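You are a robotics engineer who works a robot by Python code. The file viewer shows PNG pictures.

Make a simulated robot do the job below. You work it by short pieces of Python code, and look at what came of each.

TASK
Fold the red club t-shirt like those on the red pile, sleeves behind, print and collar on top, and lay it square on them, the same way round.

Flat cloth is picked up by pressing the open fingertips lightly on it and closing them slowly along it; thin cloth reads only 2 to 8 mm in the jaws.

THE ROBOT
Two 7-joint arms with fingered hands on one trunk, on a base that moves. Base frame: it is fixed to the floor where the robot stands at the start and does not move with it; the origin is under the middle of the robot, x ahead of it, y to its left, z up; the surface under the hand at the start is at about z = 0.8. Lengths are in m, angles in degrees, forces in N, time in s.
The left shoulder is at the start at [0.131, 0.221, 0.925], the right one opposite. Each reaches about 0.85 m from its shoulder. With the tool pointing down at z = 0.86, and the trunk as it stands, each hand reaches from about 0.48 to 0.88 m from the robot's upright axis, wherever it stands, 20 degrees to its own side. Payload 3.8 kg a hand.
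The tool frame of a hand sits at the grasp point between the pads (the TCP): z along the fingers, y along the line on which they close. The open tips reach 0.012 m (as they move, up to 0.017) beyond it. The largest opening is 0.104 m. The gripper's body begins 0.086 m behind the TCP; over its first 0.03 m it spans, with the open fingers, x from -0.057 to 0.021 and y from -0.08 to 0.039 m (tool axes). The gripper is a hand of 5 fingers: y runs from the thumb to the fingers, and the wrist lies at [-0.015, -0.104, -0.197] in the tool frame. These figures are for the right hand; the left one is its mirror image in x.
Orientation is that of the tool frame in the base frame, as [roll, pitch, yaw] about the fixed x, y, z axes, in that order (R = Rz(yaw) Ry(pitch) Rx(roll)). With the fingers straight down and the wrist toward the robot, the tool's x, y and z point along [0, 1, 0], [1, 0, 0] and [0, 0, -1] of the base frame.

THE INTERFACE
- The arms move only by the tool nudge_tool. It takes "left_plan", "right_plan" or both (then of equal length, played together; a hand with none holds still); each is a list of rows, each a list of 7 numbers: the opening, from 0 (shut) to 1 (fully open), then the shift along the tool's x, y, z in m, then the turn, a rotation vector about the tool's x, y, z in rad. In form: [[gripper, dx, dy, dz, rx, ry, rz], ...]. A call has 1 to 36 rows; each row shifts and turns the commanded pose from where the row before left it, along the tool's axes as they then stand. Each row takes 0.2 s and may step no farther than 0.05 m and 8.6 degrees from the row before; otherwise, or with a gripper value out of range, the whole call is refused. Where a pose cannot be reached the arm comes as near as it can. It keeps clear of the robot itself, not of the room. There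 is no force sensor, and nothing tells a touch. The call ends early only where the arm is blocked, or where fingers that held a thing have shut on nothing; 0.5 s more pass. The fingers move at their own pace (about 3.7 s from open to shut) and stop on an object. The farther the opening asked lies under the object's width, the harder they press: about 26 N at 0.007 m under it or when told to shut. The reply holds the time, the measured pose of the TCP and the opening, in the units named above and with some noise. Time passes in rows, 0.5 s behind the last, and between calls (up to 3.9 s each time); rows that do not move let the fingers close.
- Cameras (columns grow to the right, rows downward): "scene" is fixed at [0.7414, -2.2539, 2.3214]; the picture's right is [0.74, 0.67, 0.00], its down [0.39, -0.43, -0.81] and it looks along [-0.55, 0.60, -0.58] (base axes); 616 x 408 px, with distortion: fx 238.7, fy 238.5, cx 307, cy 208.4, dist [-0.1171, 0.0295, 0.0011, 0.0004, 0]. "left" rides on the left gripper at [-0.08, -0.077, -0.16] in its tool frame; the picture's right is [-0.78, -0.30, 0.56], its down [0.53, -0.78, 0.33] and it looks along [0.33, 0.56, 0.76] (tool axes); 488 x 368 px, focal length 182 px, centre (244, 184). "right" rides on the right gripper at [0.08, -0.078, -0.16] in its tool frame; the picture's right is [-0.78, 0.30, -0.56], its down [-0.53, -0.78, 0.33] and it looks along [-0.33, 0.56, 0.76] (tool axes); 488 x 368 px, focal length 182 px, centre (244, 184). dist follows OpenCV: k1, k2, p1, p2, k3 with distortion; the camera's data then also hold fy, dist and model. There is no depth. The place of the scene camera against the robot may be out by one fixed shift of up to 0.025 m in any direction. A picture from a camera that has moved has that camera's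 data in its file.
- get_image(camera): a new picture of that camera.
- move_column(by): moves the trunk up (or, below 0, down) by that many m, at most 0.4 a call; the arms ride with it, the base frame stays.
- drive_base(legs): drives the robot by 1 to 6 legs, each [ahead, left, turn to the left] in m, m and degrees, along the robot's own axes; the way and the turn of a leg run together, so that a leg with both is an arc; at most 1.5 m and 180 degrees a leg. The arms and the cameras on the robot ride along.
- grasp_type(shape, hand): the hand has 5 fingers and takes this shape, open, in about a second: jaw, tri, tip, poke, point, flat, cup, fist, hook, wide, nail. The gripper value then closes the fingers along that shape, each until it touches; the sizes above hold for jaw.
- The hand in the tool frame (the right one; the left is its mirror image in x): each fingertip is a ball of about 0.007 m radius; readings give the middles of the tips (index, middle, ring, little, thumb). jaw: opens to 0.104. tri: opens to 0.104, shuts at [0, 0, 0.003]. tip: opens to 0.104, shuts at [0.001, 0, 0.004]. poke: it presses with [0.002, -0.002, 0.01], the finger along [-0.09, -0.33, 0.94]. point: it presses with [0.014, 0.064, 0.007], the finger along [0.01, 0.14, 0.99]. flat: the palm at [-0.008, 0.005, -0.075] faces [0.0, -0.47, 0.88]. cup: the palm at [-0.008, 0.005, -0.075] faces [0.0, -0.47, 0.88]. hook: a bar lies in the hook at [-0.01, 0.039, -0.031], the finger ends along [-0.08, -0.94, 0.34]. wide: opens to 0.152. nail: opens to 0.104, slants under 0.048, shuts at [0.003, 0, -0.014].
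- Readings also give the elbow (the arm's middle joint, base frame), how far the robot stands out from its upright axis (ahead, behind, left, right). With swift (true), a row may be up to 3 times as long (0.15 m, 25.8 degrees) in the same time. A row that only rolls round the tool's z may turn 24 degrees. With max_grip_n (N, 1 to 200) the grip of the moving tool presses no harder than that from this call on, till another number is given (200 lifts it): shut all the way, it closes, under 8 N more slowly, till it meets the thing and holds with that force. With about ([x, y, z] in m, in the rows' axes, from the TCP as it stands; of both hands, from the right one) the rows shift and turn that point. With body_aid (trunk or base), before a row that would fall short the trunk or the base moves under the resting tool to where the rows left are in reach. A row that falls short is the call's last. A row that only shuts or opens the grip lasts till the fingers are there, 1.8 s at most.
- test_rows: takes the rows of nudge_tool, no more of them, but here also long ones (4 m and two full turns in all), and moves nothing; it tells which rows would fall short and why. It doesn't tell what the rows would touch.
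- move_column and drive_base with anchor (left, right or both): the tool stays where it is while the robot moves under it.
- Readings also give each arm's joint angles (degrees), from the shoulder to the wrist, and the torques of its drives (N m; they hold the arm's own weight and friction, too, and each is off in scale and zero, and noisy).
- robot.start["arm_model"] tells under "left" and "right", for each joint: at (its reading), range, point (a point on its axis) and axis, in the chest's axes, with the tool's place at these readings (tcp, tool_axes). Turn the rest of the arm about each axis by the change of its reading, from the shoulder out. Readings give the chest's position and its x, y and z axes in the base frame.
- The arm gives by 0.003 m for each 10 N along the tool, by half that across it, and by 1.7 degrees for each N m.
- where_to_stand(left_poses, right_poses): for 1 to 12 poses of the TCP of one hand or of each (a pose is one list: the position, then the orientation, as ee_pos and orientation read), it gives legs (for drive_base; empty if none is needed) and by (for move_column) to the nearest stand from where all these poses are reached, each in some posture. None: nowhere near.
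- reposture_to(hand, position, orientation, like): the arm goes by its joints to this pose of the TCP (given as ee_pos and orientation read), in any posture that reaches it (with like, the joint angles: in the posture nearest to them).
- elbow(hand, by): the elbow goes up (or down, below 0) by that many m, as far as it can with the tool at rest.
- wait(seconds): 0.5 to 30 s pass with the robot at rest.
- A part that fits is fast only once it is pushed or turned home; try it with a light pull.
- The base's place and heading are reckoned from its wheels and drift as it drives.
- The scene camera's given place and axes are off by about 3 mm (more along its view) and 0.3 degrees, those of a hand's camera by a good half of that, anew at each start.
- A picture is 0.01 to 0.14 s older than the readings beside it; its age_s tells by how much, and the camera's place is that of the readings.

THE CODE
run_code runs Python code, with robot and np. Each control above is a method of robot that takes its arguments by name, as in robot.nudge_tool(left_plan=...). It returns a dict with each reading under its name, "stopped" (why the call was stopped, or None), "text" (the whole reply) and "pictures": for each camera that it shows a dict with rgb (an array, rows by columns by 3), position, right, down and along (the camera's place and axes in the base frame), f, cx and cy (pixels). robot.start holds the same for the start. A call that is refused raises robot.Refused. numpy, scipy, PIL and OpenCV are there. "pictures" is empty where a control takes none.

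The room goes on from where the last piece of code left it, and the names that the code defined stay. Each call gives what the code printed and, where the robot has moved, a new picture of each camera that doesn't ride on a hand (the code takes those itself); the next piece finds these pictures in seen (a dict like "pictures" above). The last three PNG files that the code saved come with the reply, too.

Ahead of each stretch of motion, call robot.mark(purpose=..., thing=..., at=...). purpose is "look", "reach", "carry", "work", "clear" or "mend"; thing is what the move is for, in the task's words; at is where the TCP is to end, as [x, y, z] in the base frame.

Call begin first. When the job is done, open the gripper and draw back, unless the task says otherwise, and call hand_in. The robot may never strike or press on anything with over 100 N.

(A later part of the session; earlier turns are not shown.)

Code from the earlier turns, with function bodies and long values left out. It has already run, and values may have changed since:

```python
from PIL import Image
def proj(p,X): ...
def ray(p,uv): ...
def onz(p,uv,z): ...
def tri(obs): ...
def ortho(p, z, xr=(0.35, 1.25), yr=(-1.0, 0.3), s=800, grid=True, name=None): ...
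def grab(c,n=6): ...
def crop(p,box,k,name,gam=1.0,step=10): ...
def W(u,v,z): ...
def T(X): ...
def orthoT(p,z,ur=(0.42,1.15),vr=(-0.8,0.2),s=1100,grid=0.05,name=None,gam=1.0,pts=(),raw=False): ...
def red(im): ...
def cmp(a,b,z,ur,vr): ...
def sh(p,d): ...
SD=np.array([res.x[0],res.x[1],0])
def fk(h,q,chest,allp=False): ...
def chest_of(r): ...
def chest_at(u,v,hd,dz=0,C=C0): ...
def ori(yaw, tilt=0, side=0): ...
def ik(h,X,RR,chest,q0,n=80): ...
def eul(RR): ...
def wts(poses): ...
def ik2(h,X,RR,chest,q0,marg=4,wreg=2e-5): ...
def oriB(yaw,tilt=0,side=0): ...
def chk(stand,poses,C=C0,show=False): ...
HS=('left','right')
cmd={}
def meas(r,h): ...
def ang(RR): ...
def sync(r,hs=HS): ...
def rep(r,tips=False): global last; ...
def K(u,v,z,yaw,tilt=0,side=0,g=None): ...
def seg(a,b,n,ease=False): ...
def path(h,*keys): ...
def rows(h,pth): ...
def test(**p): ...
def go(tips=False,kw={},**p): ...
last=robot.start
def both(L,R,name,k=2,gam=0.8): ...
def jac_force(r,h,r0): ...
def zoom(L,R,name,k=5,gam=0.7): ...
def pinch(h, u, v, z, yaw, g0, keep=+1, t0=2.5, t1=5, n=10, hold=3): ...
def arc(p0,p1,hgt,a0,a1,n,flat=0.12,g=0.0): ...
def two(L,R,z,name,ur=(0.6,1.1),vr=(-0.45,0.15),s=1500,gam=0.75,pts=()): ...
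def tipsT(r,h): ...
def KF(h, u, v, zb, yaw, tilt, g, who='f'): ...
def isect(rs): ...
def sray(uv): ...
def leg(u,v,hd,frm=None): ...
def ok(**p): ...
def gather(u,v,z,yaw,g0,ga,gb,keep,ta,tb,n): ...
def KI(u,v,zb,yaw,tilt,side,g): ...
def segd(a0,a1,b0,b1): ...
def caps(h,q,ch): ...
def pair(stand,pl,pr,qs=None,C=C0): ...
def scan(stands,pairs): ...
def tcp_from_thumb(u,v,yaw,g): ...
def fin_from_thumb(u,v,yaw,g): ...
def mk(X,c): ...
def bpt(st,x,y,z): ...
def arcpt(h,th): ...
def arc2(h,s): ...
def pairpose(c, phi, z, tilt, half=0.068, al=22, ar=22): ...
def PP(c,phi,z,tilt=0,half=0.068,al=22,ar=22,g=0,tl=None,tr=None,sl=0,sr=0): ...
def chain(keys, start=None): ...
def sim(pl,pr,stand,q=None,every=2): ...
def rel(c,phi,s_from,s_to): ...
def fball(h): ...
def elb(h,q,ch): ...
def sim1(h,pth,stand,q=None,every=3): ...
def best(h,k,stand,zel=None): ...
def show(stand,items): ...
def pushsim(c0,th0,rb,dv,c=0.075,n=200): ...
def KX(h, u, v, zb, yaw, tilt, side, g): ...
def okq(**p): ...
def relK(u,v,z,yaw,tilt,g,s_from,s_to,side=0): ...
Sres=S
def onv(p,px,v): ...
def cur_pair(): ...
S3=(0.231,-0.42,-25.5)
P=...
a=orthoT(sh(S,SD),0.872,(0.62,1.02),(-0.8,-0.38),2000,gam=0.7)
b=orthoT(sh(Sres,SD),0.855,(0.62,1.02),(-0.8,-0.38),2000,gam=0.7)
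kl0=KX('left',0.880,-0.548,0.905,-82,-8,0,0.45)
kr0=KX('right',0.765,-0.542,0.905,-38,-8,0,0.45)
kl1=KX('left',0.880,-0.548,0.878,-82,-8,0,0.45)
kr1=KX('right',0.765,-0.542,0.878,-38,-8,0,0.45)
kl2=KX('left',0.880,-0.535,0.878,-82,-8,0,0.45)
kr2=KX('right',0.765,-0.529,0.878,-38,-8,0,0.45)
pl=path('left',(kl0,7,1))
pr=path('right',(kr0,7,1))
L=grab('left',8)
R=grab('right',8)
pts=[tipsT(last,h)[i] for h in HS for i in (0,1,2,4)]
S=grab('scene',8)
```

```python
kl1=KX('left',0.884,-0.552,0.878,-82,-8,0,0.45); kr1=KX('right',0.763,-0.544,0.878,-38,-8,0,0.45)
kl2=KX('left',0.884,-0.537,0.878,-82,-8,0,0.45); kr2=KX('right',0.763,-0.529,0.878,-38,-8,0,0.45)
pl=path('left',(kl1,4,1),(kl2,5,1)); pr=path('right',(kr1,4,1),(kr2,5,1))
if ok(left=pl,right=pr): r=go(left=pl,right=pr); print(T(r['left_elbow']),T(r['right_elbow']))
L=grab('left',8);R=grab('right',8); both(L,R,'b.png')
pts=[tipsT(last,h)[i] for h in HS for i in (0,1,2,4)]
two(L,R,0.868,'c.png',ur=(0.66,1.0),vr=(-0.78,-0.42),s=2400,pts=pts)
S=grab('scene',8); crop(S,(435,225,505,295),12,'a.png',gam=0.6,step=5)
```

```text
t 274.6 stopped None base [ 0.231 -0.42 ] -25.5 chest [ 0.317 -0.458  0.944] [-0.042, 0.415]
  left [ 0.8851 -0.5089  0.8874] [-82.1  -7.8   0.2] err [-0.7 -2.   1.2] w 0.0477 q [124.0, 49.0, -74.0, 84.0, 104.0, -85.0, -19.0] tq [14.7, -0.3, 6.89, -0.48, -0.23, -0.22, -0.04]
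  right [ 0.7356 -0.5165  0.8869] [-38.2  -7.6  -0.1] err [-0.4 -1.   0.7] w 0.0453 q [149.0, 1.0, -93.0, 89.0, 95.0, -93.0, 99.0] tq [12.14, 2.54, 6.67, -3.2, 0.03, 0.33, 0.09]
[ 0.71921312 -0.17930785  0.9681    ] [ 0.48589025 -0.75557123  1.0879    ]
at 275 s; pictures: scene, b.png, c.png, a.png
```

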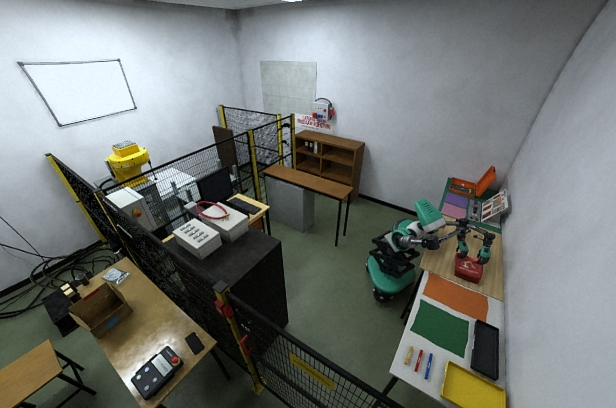

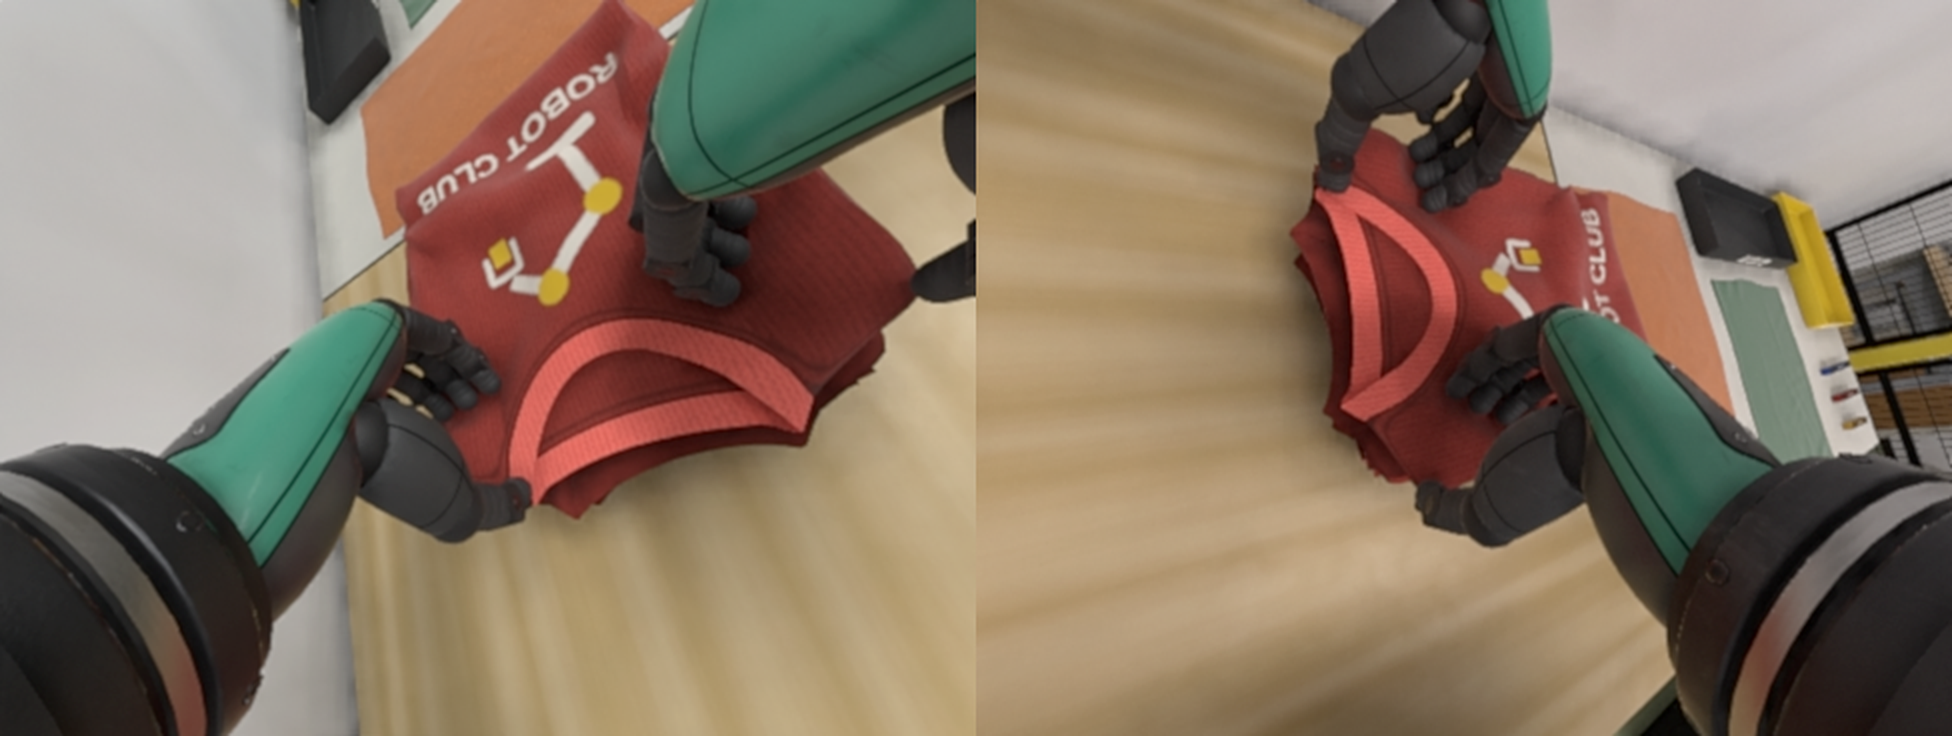

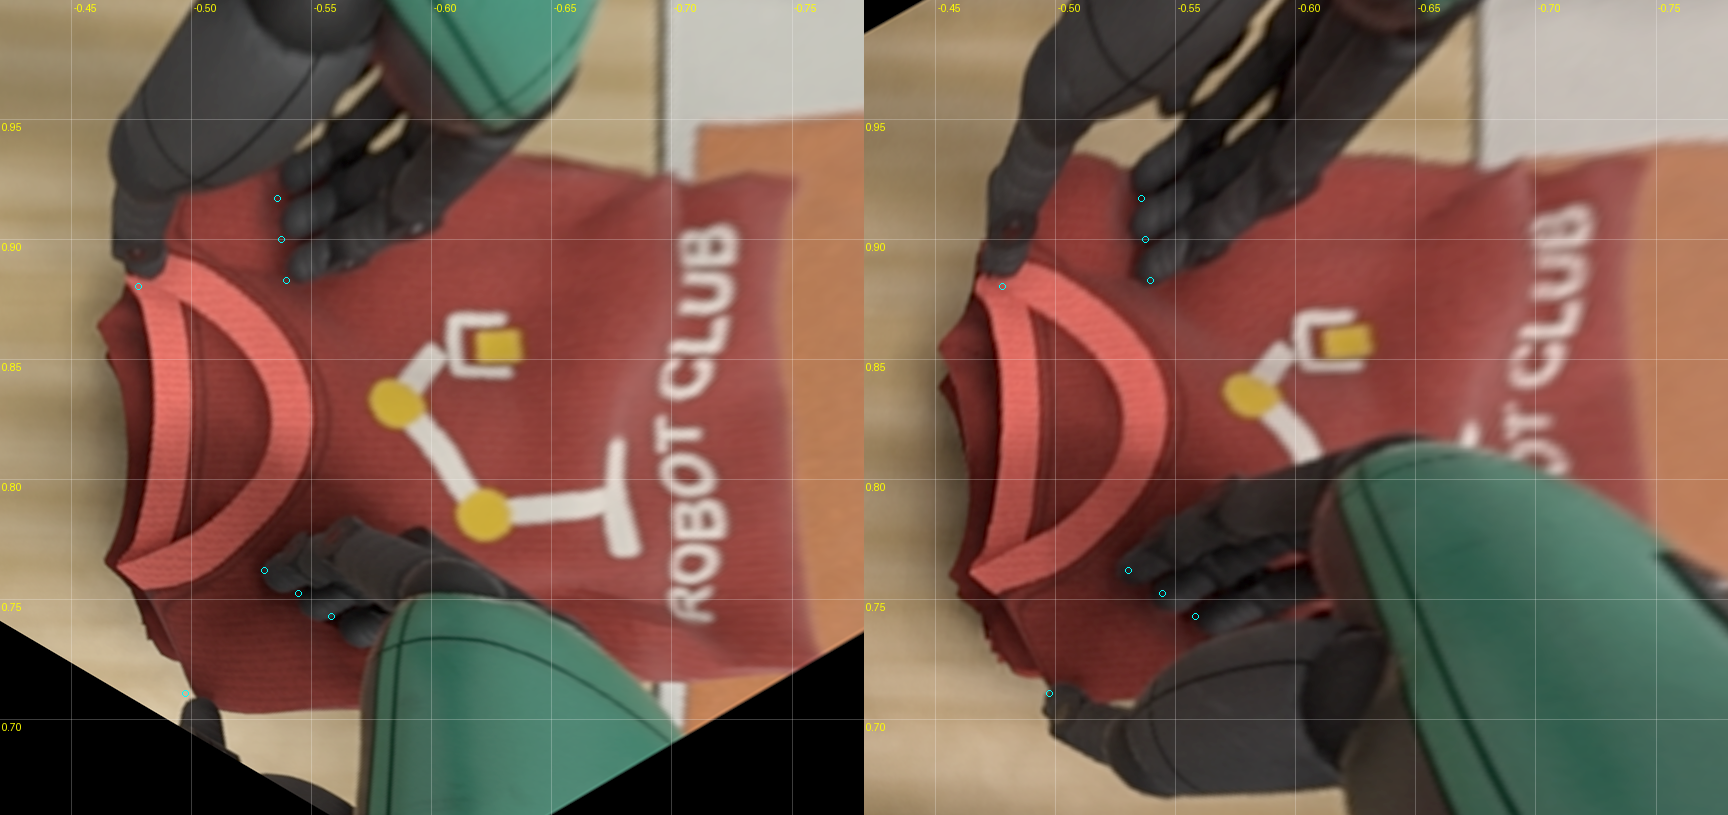

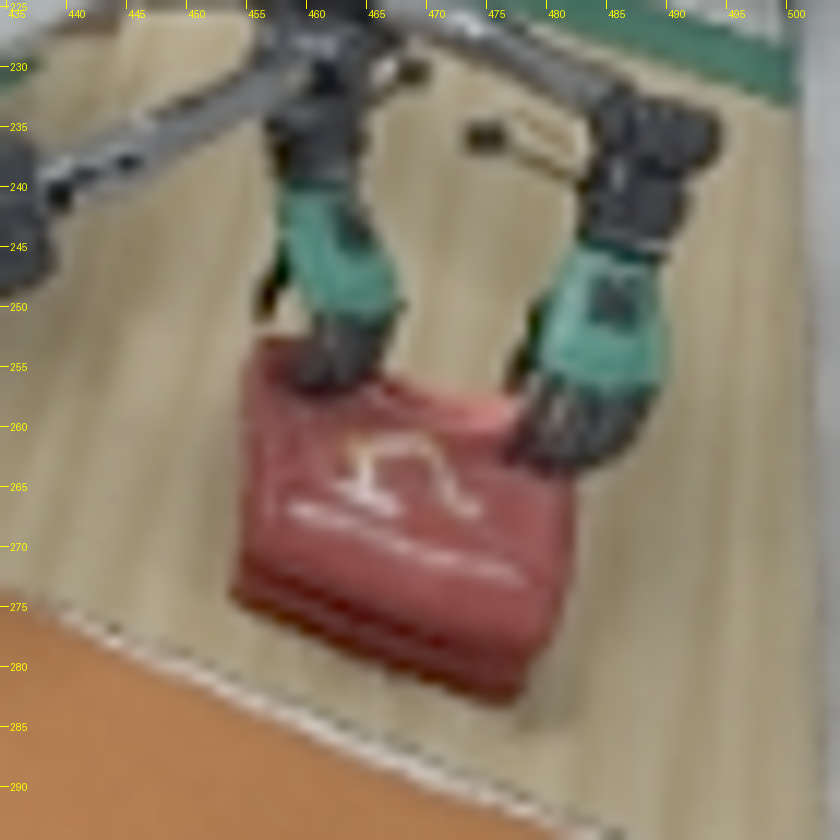

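```python
a=T(cmd['left'][0]);b=T(cmd['right'][0])
pl=path('left',(K(a[0],a[1],0.925,-82,-8,g=0.5),3),(K(0.86,-0.43,0.99,-62,-3,g=0.8),4),(K(0.84,-0.36,1.02,-45,0,g=1),4))
pr=path('right',(K(b[0],b[1],0.925,-38,-8,g=0.5),3),(K(0.70,-0.62,0.985,-22,-3,g=0.8),4),(K(0.67,-0.73,1.01,-10,0,g=1),4))
q=sim(pl,pr,S3,every=3)
robot.mark(purpose='clear',thing='folded red club t-shirt on the red pile',at=W(0.84,-0.36,1.02).tolist())
if ok(left=pl,right=pr): r=go(left=pl,right=pr); print(T(r['left_elbow']),T(r['right_elbow']))
L=grab('left',8);R=grab('right',8); both(L,R,'b.png')
two(L,R,0.875,'c.png',ur=(0.66,1.0),vr=(-0.78,-0.42),s=2400)
S=grab('scene',8); crop(S,(435,235,505,295),13,'a.png',gam=0.6,step=5)
```

```text
0 [126  49 -74  83 104 -87 -19] e 0 el [ 0.72 -0.18  0.97] [150   0 -92  87  96 -95  97] e 0 el [ 0.48 -0.75  1.09] 29
3 [130  51 -72  83 104 -90 -14] e 0 el [ 0.71 -0.17  0.98] [153   6 -89  89  96 -96  90] e 0 el [ 0.47 -0.78  1.1 ] 21
6 [135  61 -70  92 103 -93   1] e 0 el [ 0.69 -0.12  0.99] [154  23 -85  99  95 -94  74] e 0 el [ 0.41 -0.85  1.1 ] 102
9 [139  69 -68  99 100 -96  11] e 0 el [ 0.66 -0.09  0.99] [152  39 -82 105  96 -91  56] e 0 el [ 0.36 -0.91  1.07] 217
10 [141  72 -67 101  99 -98  14] e 0 el [ 0.65 -0.08  0.98] [151  44 -81 106  96 -90  49] e 0 el [ 0.34 -0.92  1.06] 258
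t 277.4 stopped None base [ 0.231 -0.42 ] -25.5 chest [ 0.318 -0.458  0.942] [-0.042, 0.415]
  left [ 0.839  -0.3604  1.0204] [-44.6   0.1  -0.1] err [-1.  -0.4  0.4] w 0.0984 q [142.0, 72.0, -69.0, 101.0, 100.0, -97.0, 15.0] tq [10.73, -5.49, 6.91, -1.32, -0.22, 0.63, -0.01]
  right [ 0.6702 -0.7295  1.009 ] [-10.   -0.    0.2] err [ 0.2  0.5 -1. ] w 0.1026 q [152.0, 45.0, -82.0, 106.0, 97.0, -90.0, 49.0] tq [12.63, -1.81, 6.75, -4.09, -0.62, 0.5, 0.08]
[ 0.65214789 -0.07493417  0.9879    ] [ 0.33850086 -0.91855803  1.062     ]
at 277 s; pictures: scene, b.png, c.png, a.png
```

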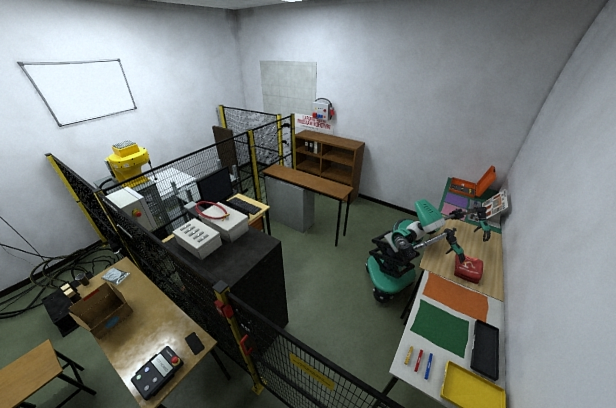

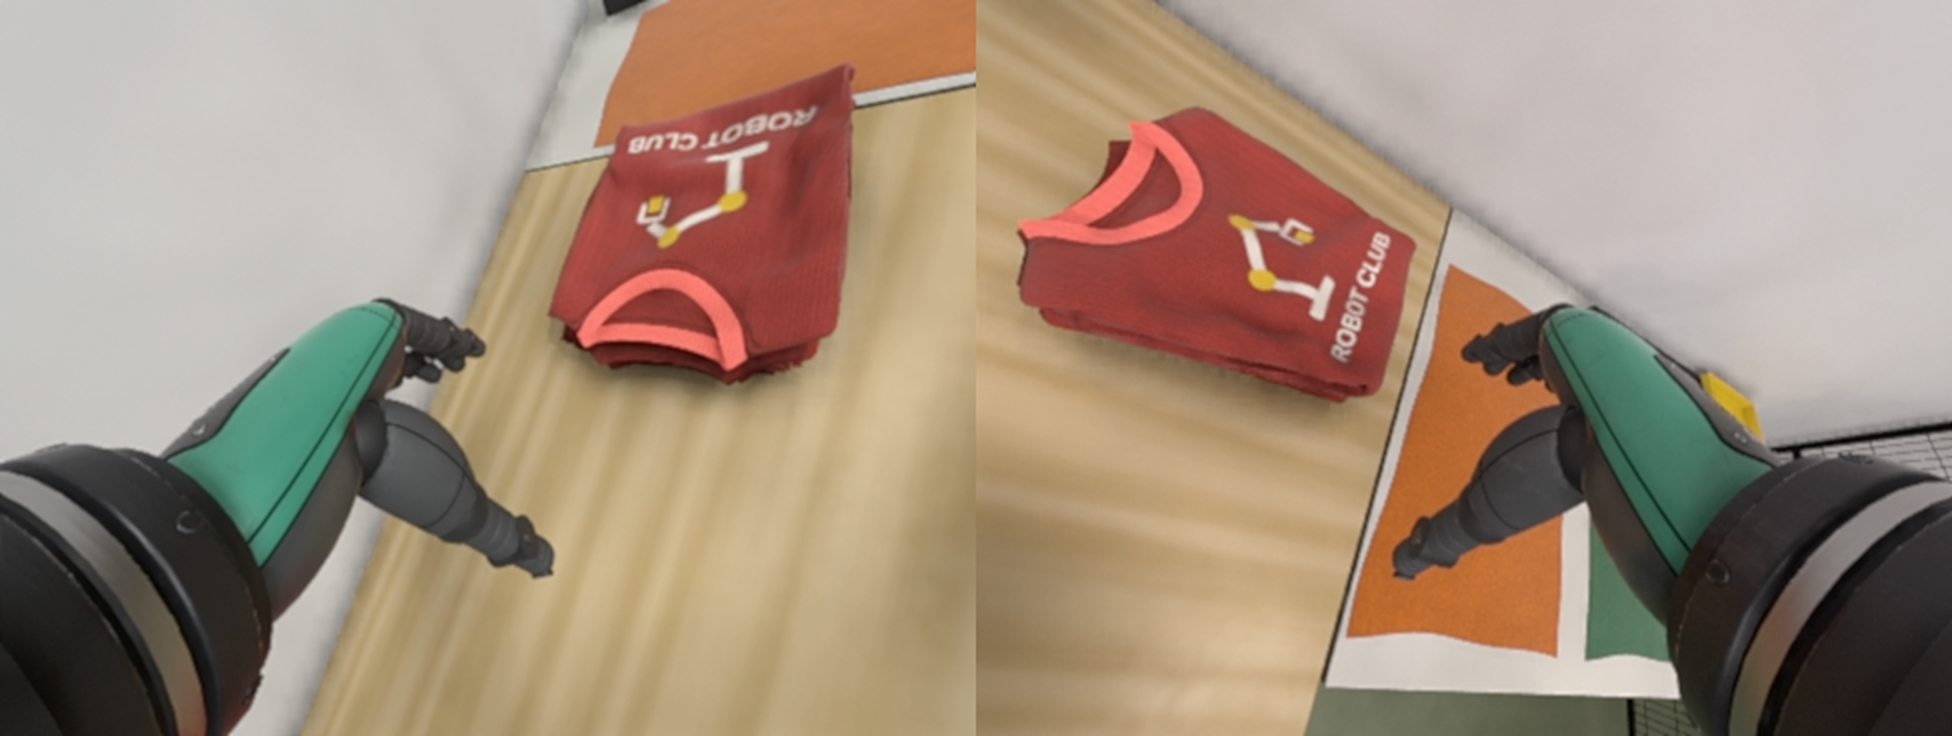

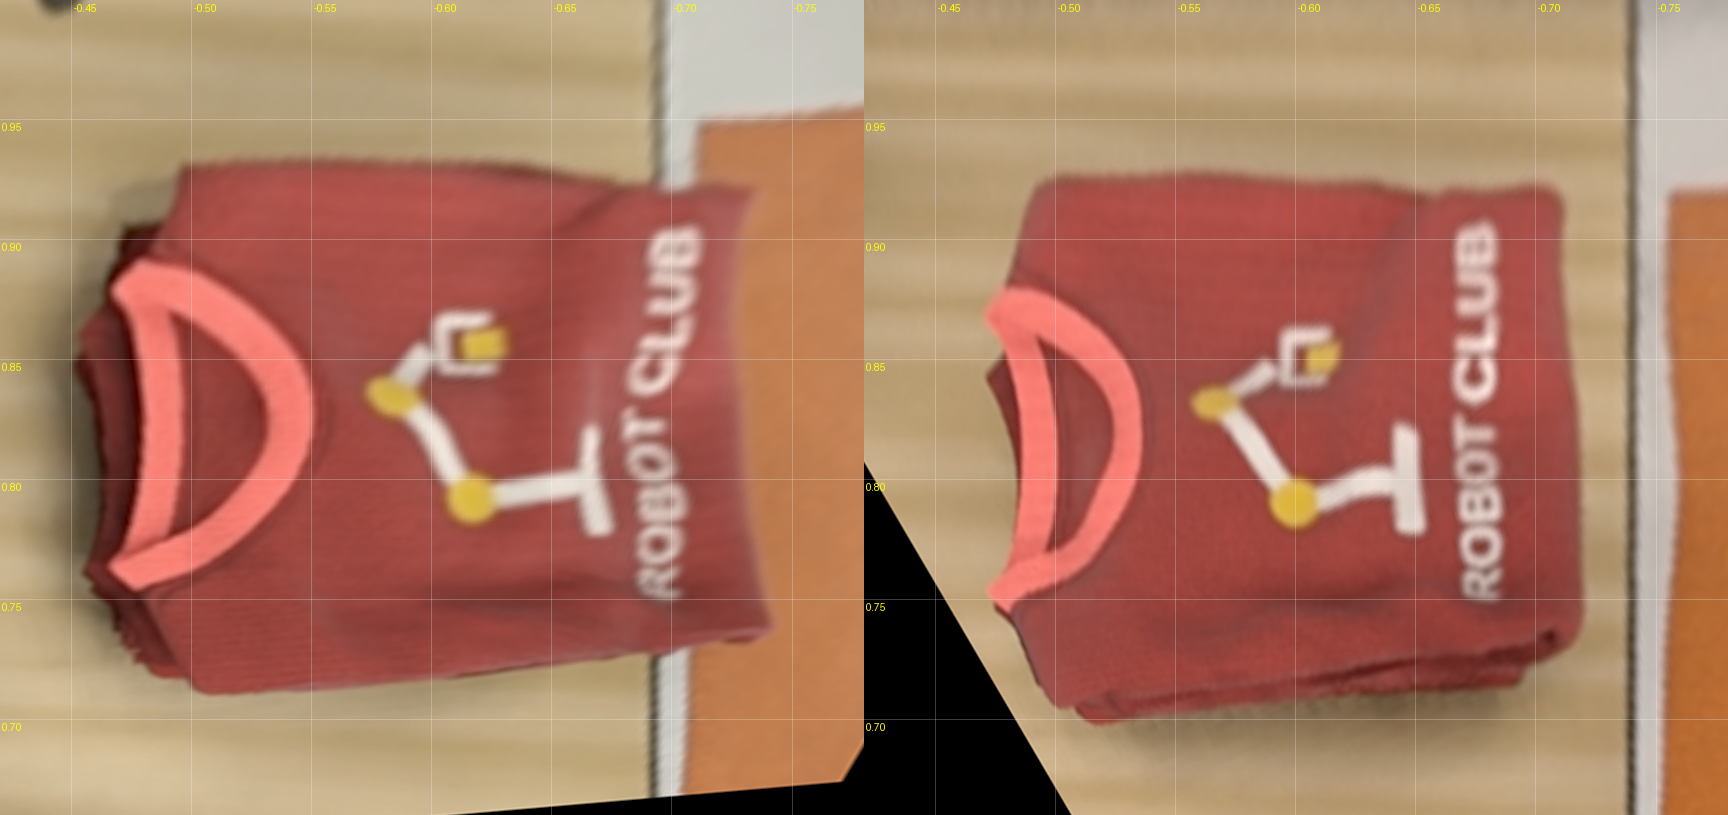

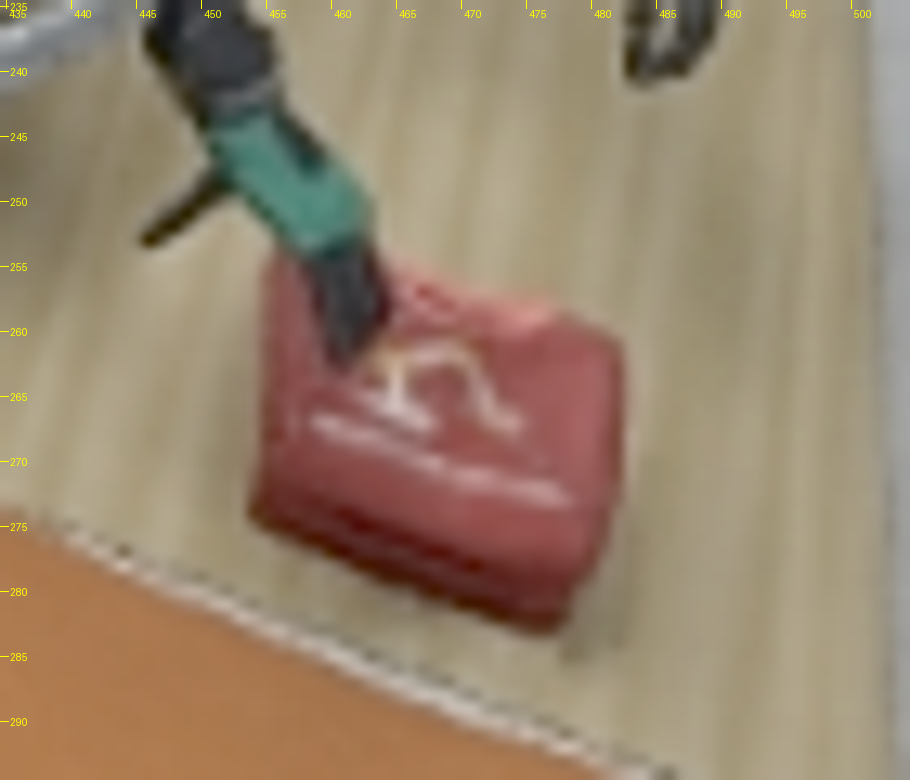

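```python
from PIL import Image
import numpy as np
for cam in ["scene","left","right"]:
    r = robot.get_image(camera=cam)
    p = r["pictures"][cam]
    im = Image.fromarray(np.asarray(p["rgb"]).astype(np.uint8))
    im = im.resize((im.width*2, im.height*2), Image.LANCZOS)
    im.save(f"final_{cam}.png")
print(r["text"][:1500])
```

```text
taken
at 277 s; pictures: final_scene.png, final_left.png, final_right.png
```

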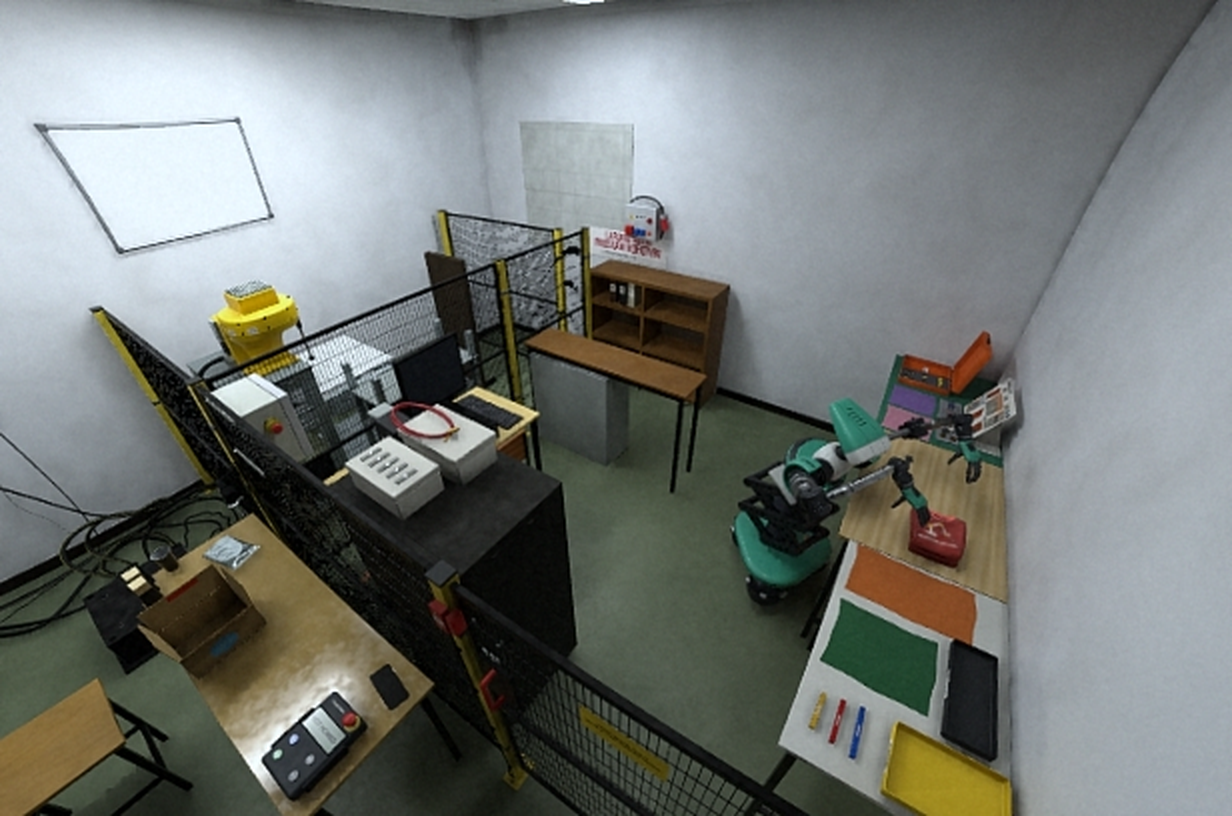

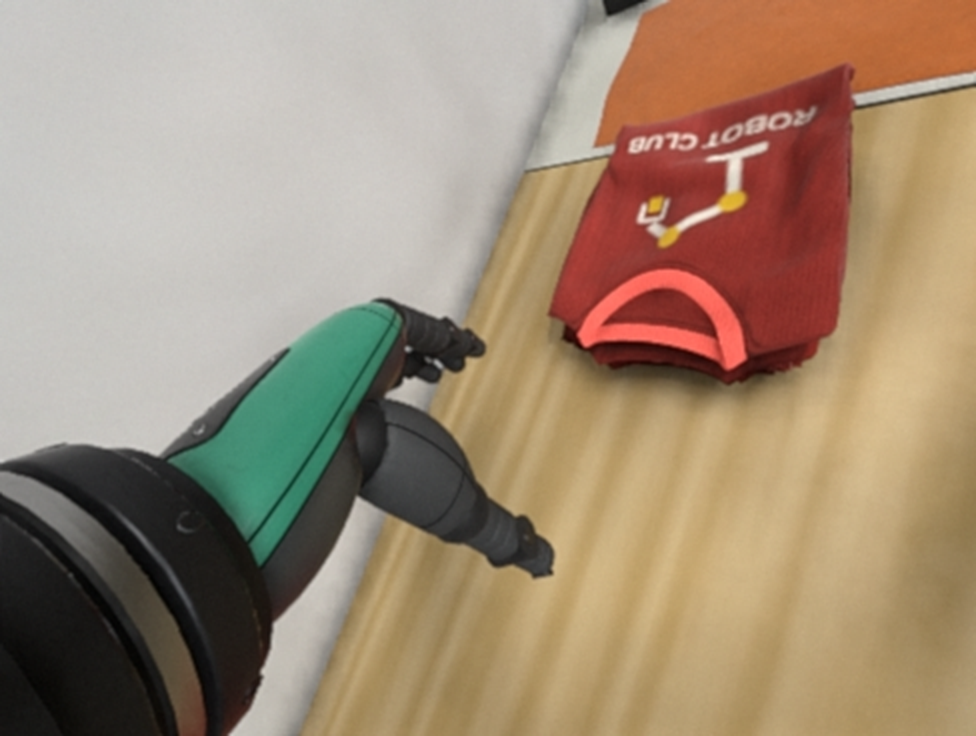

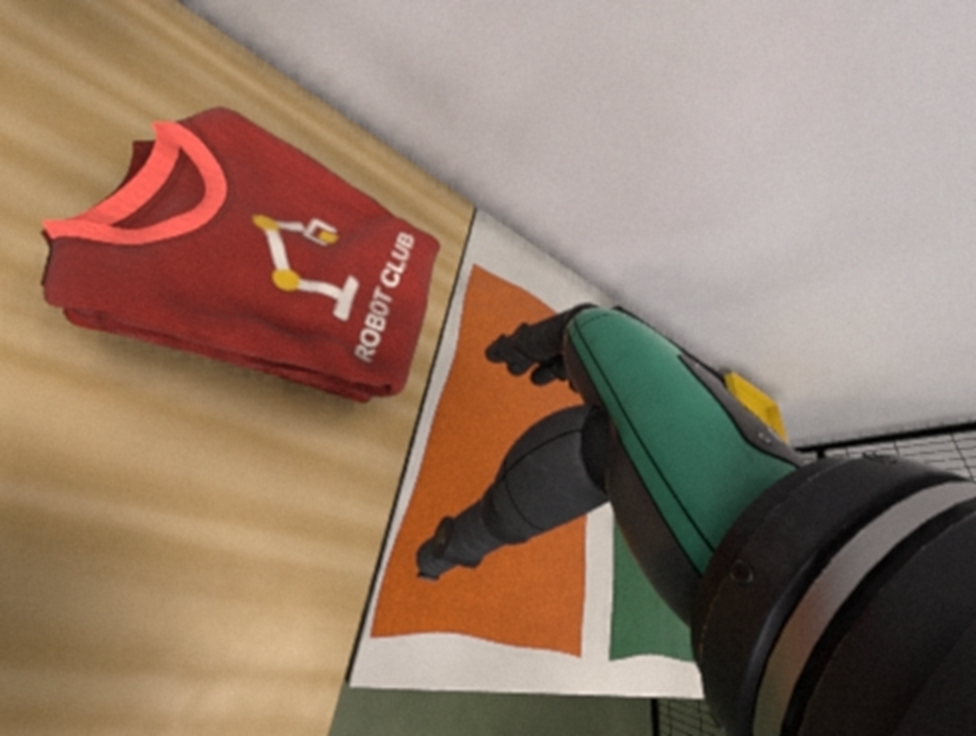

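Request:
hand_in()

```text
Handed in.
```

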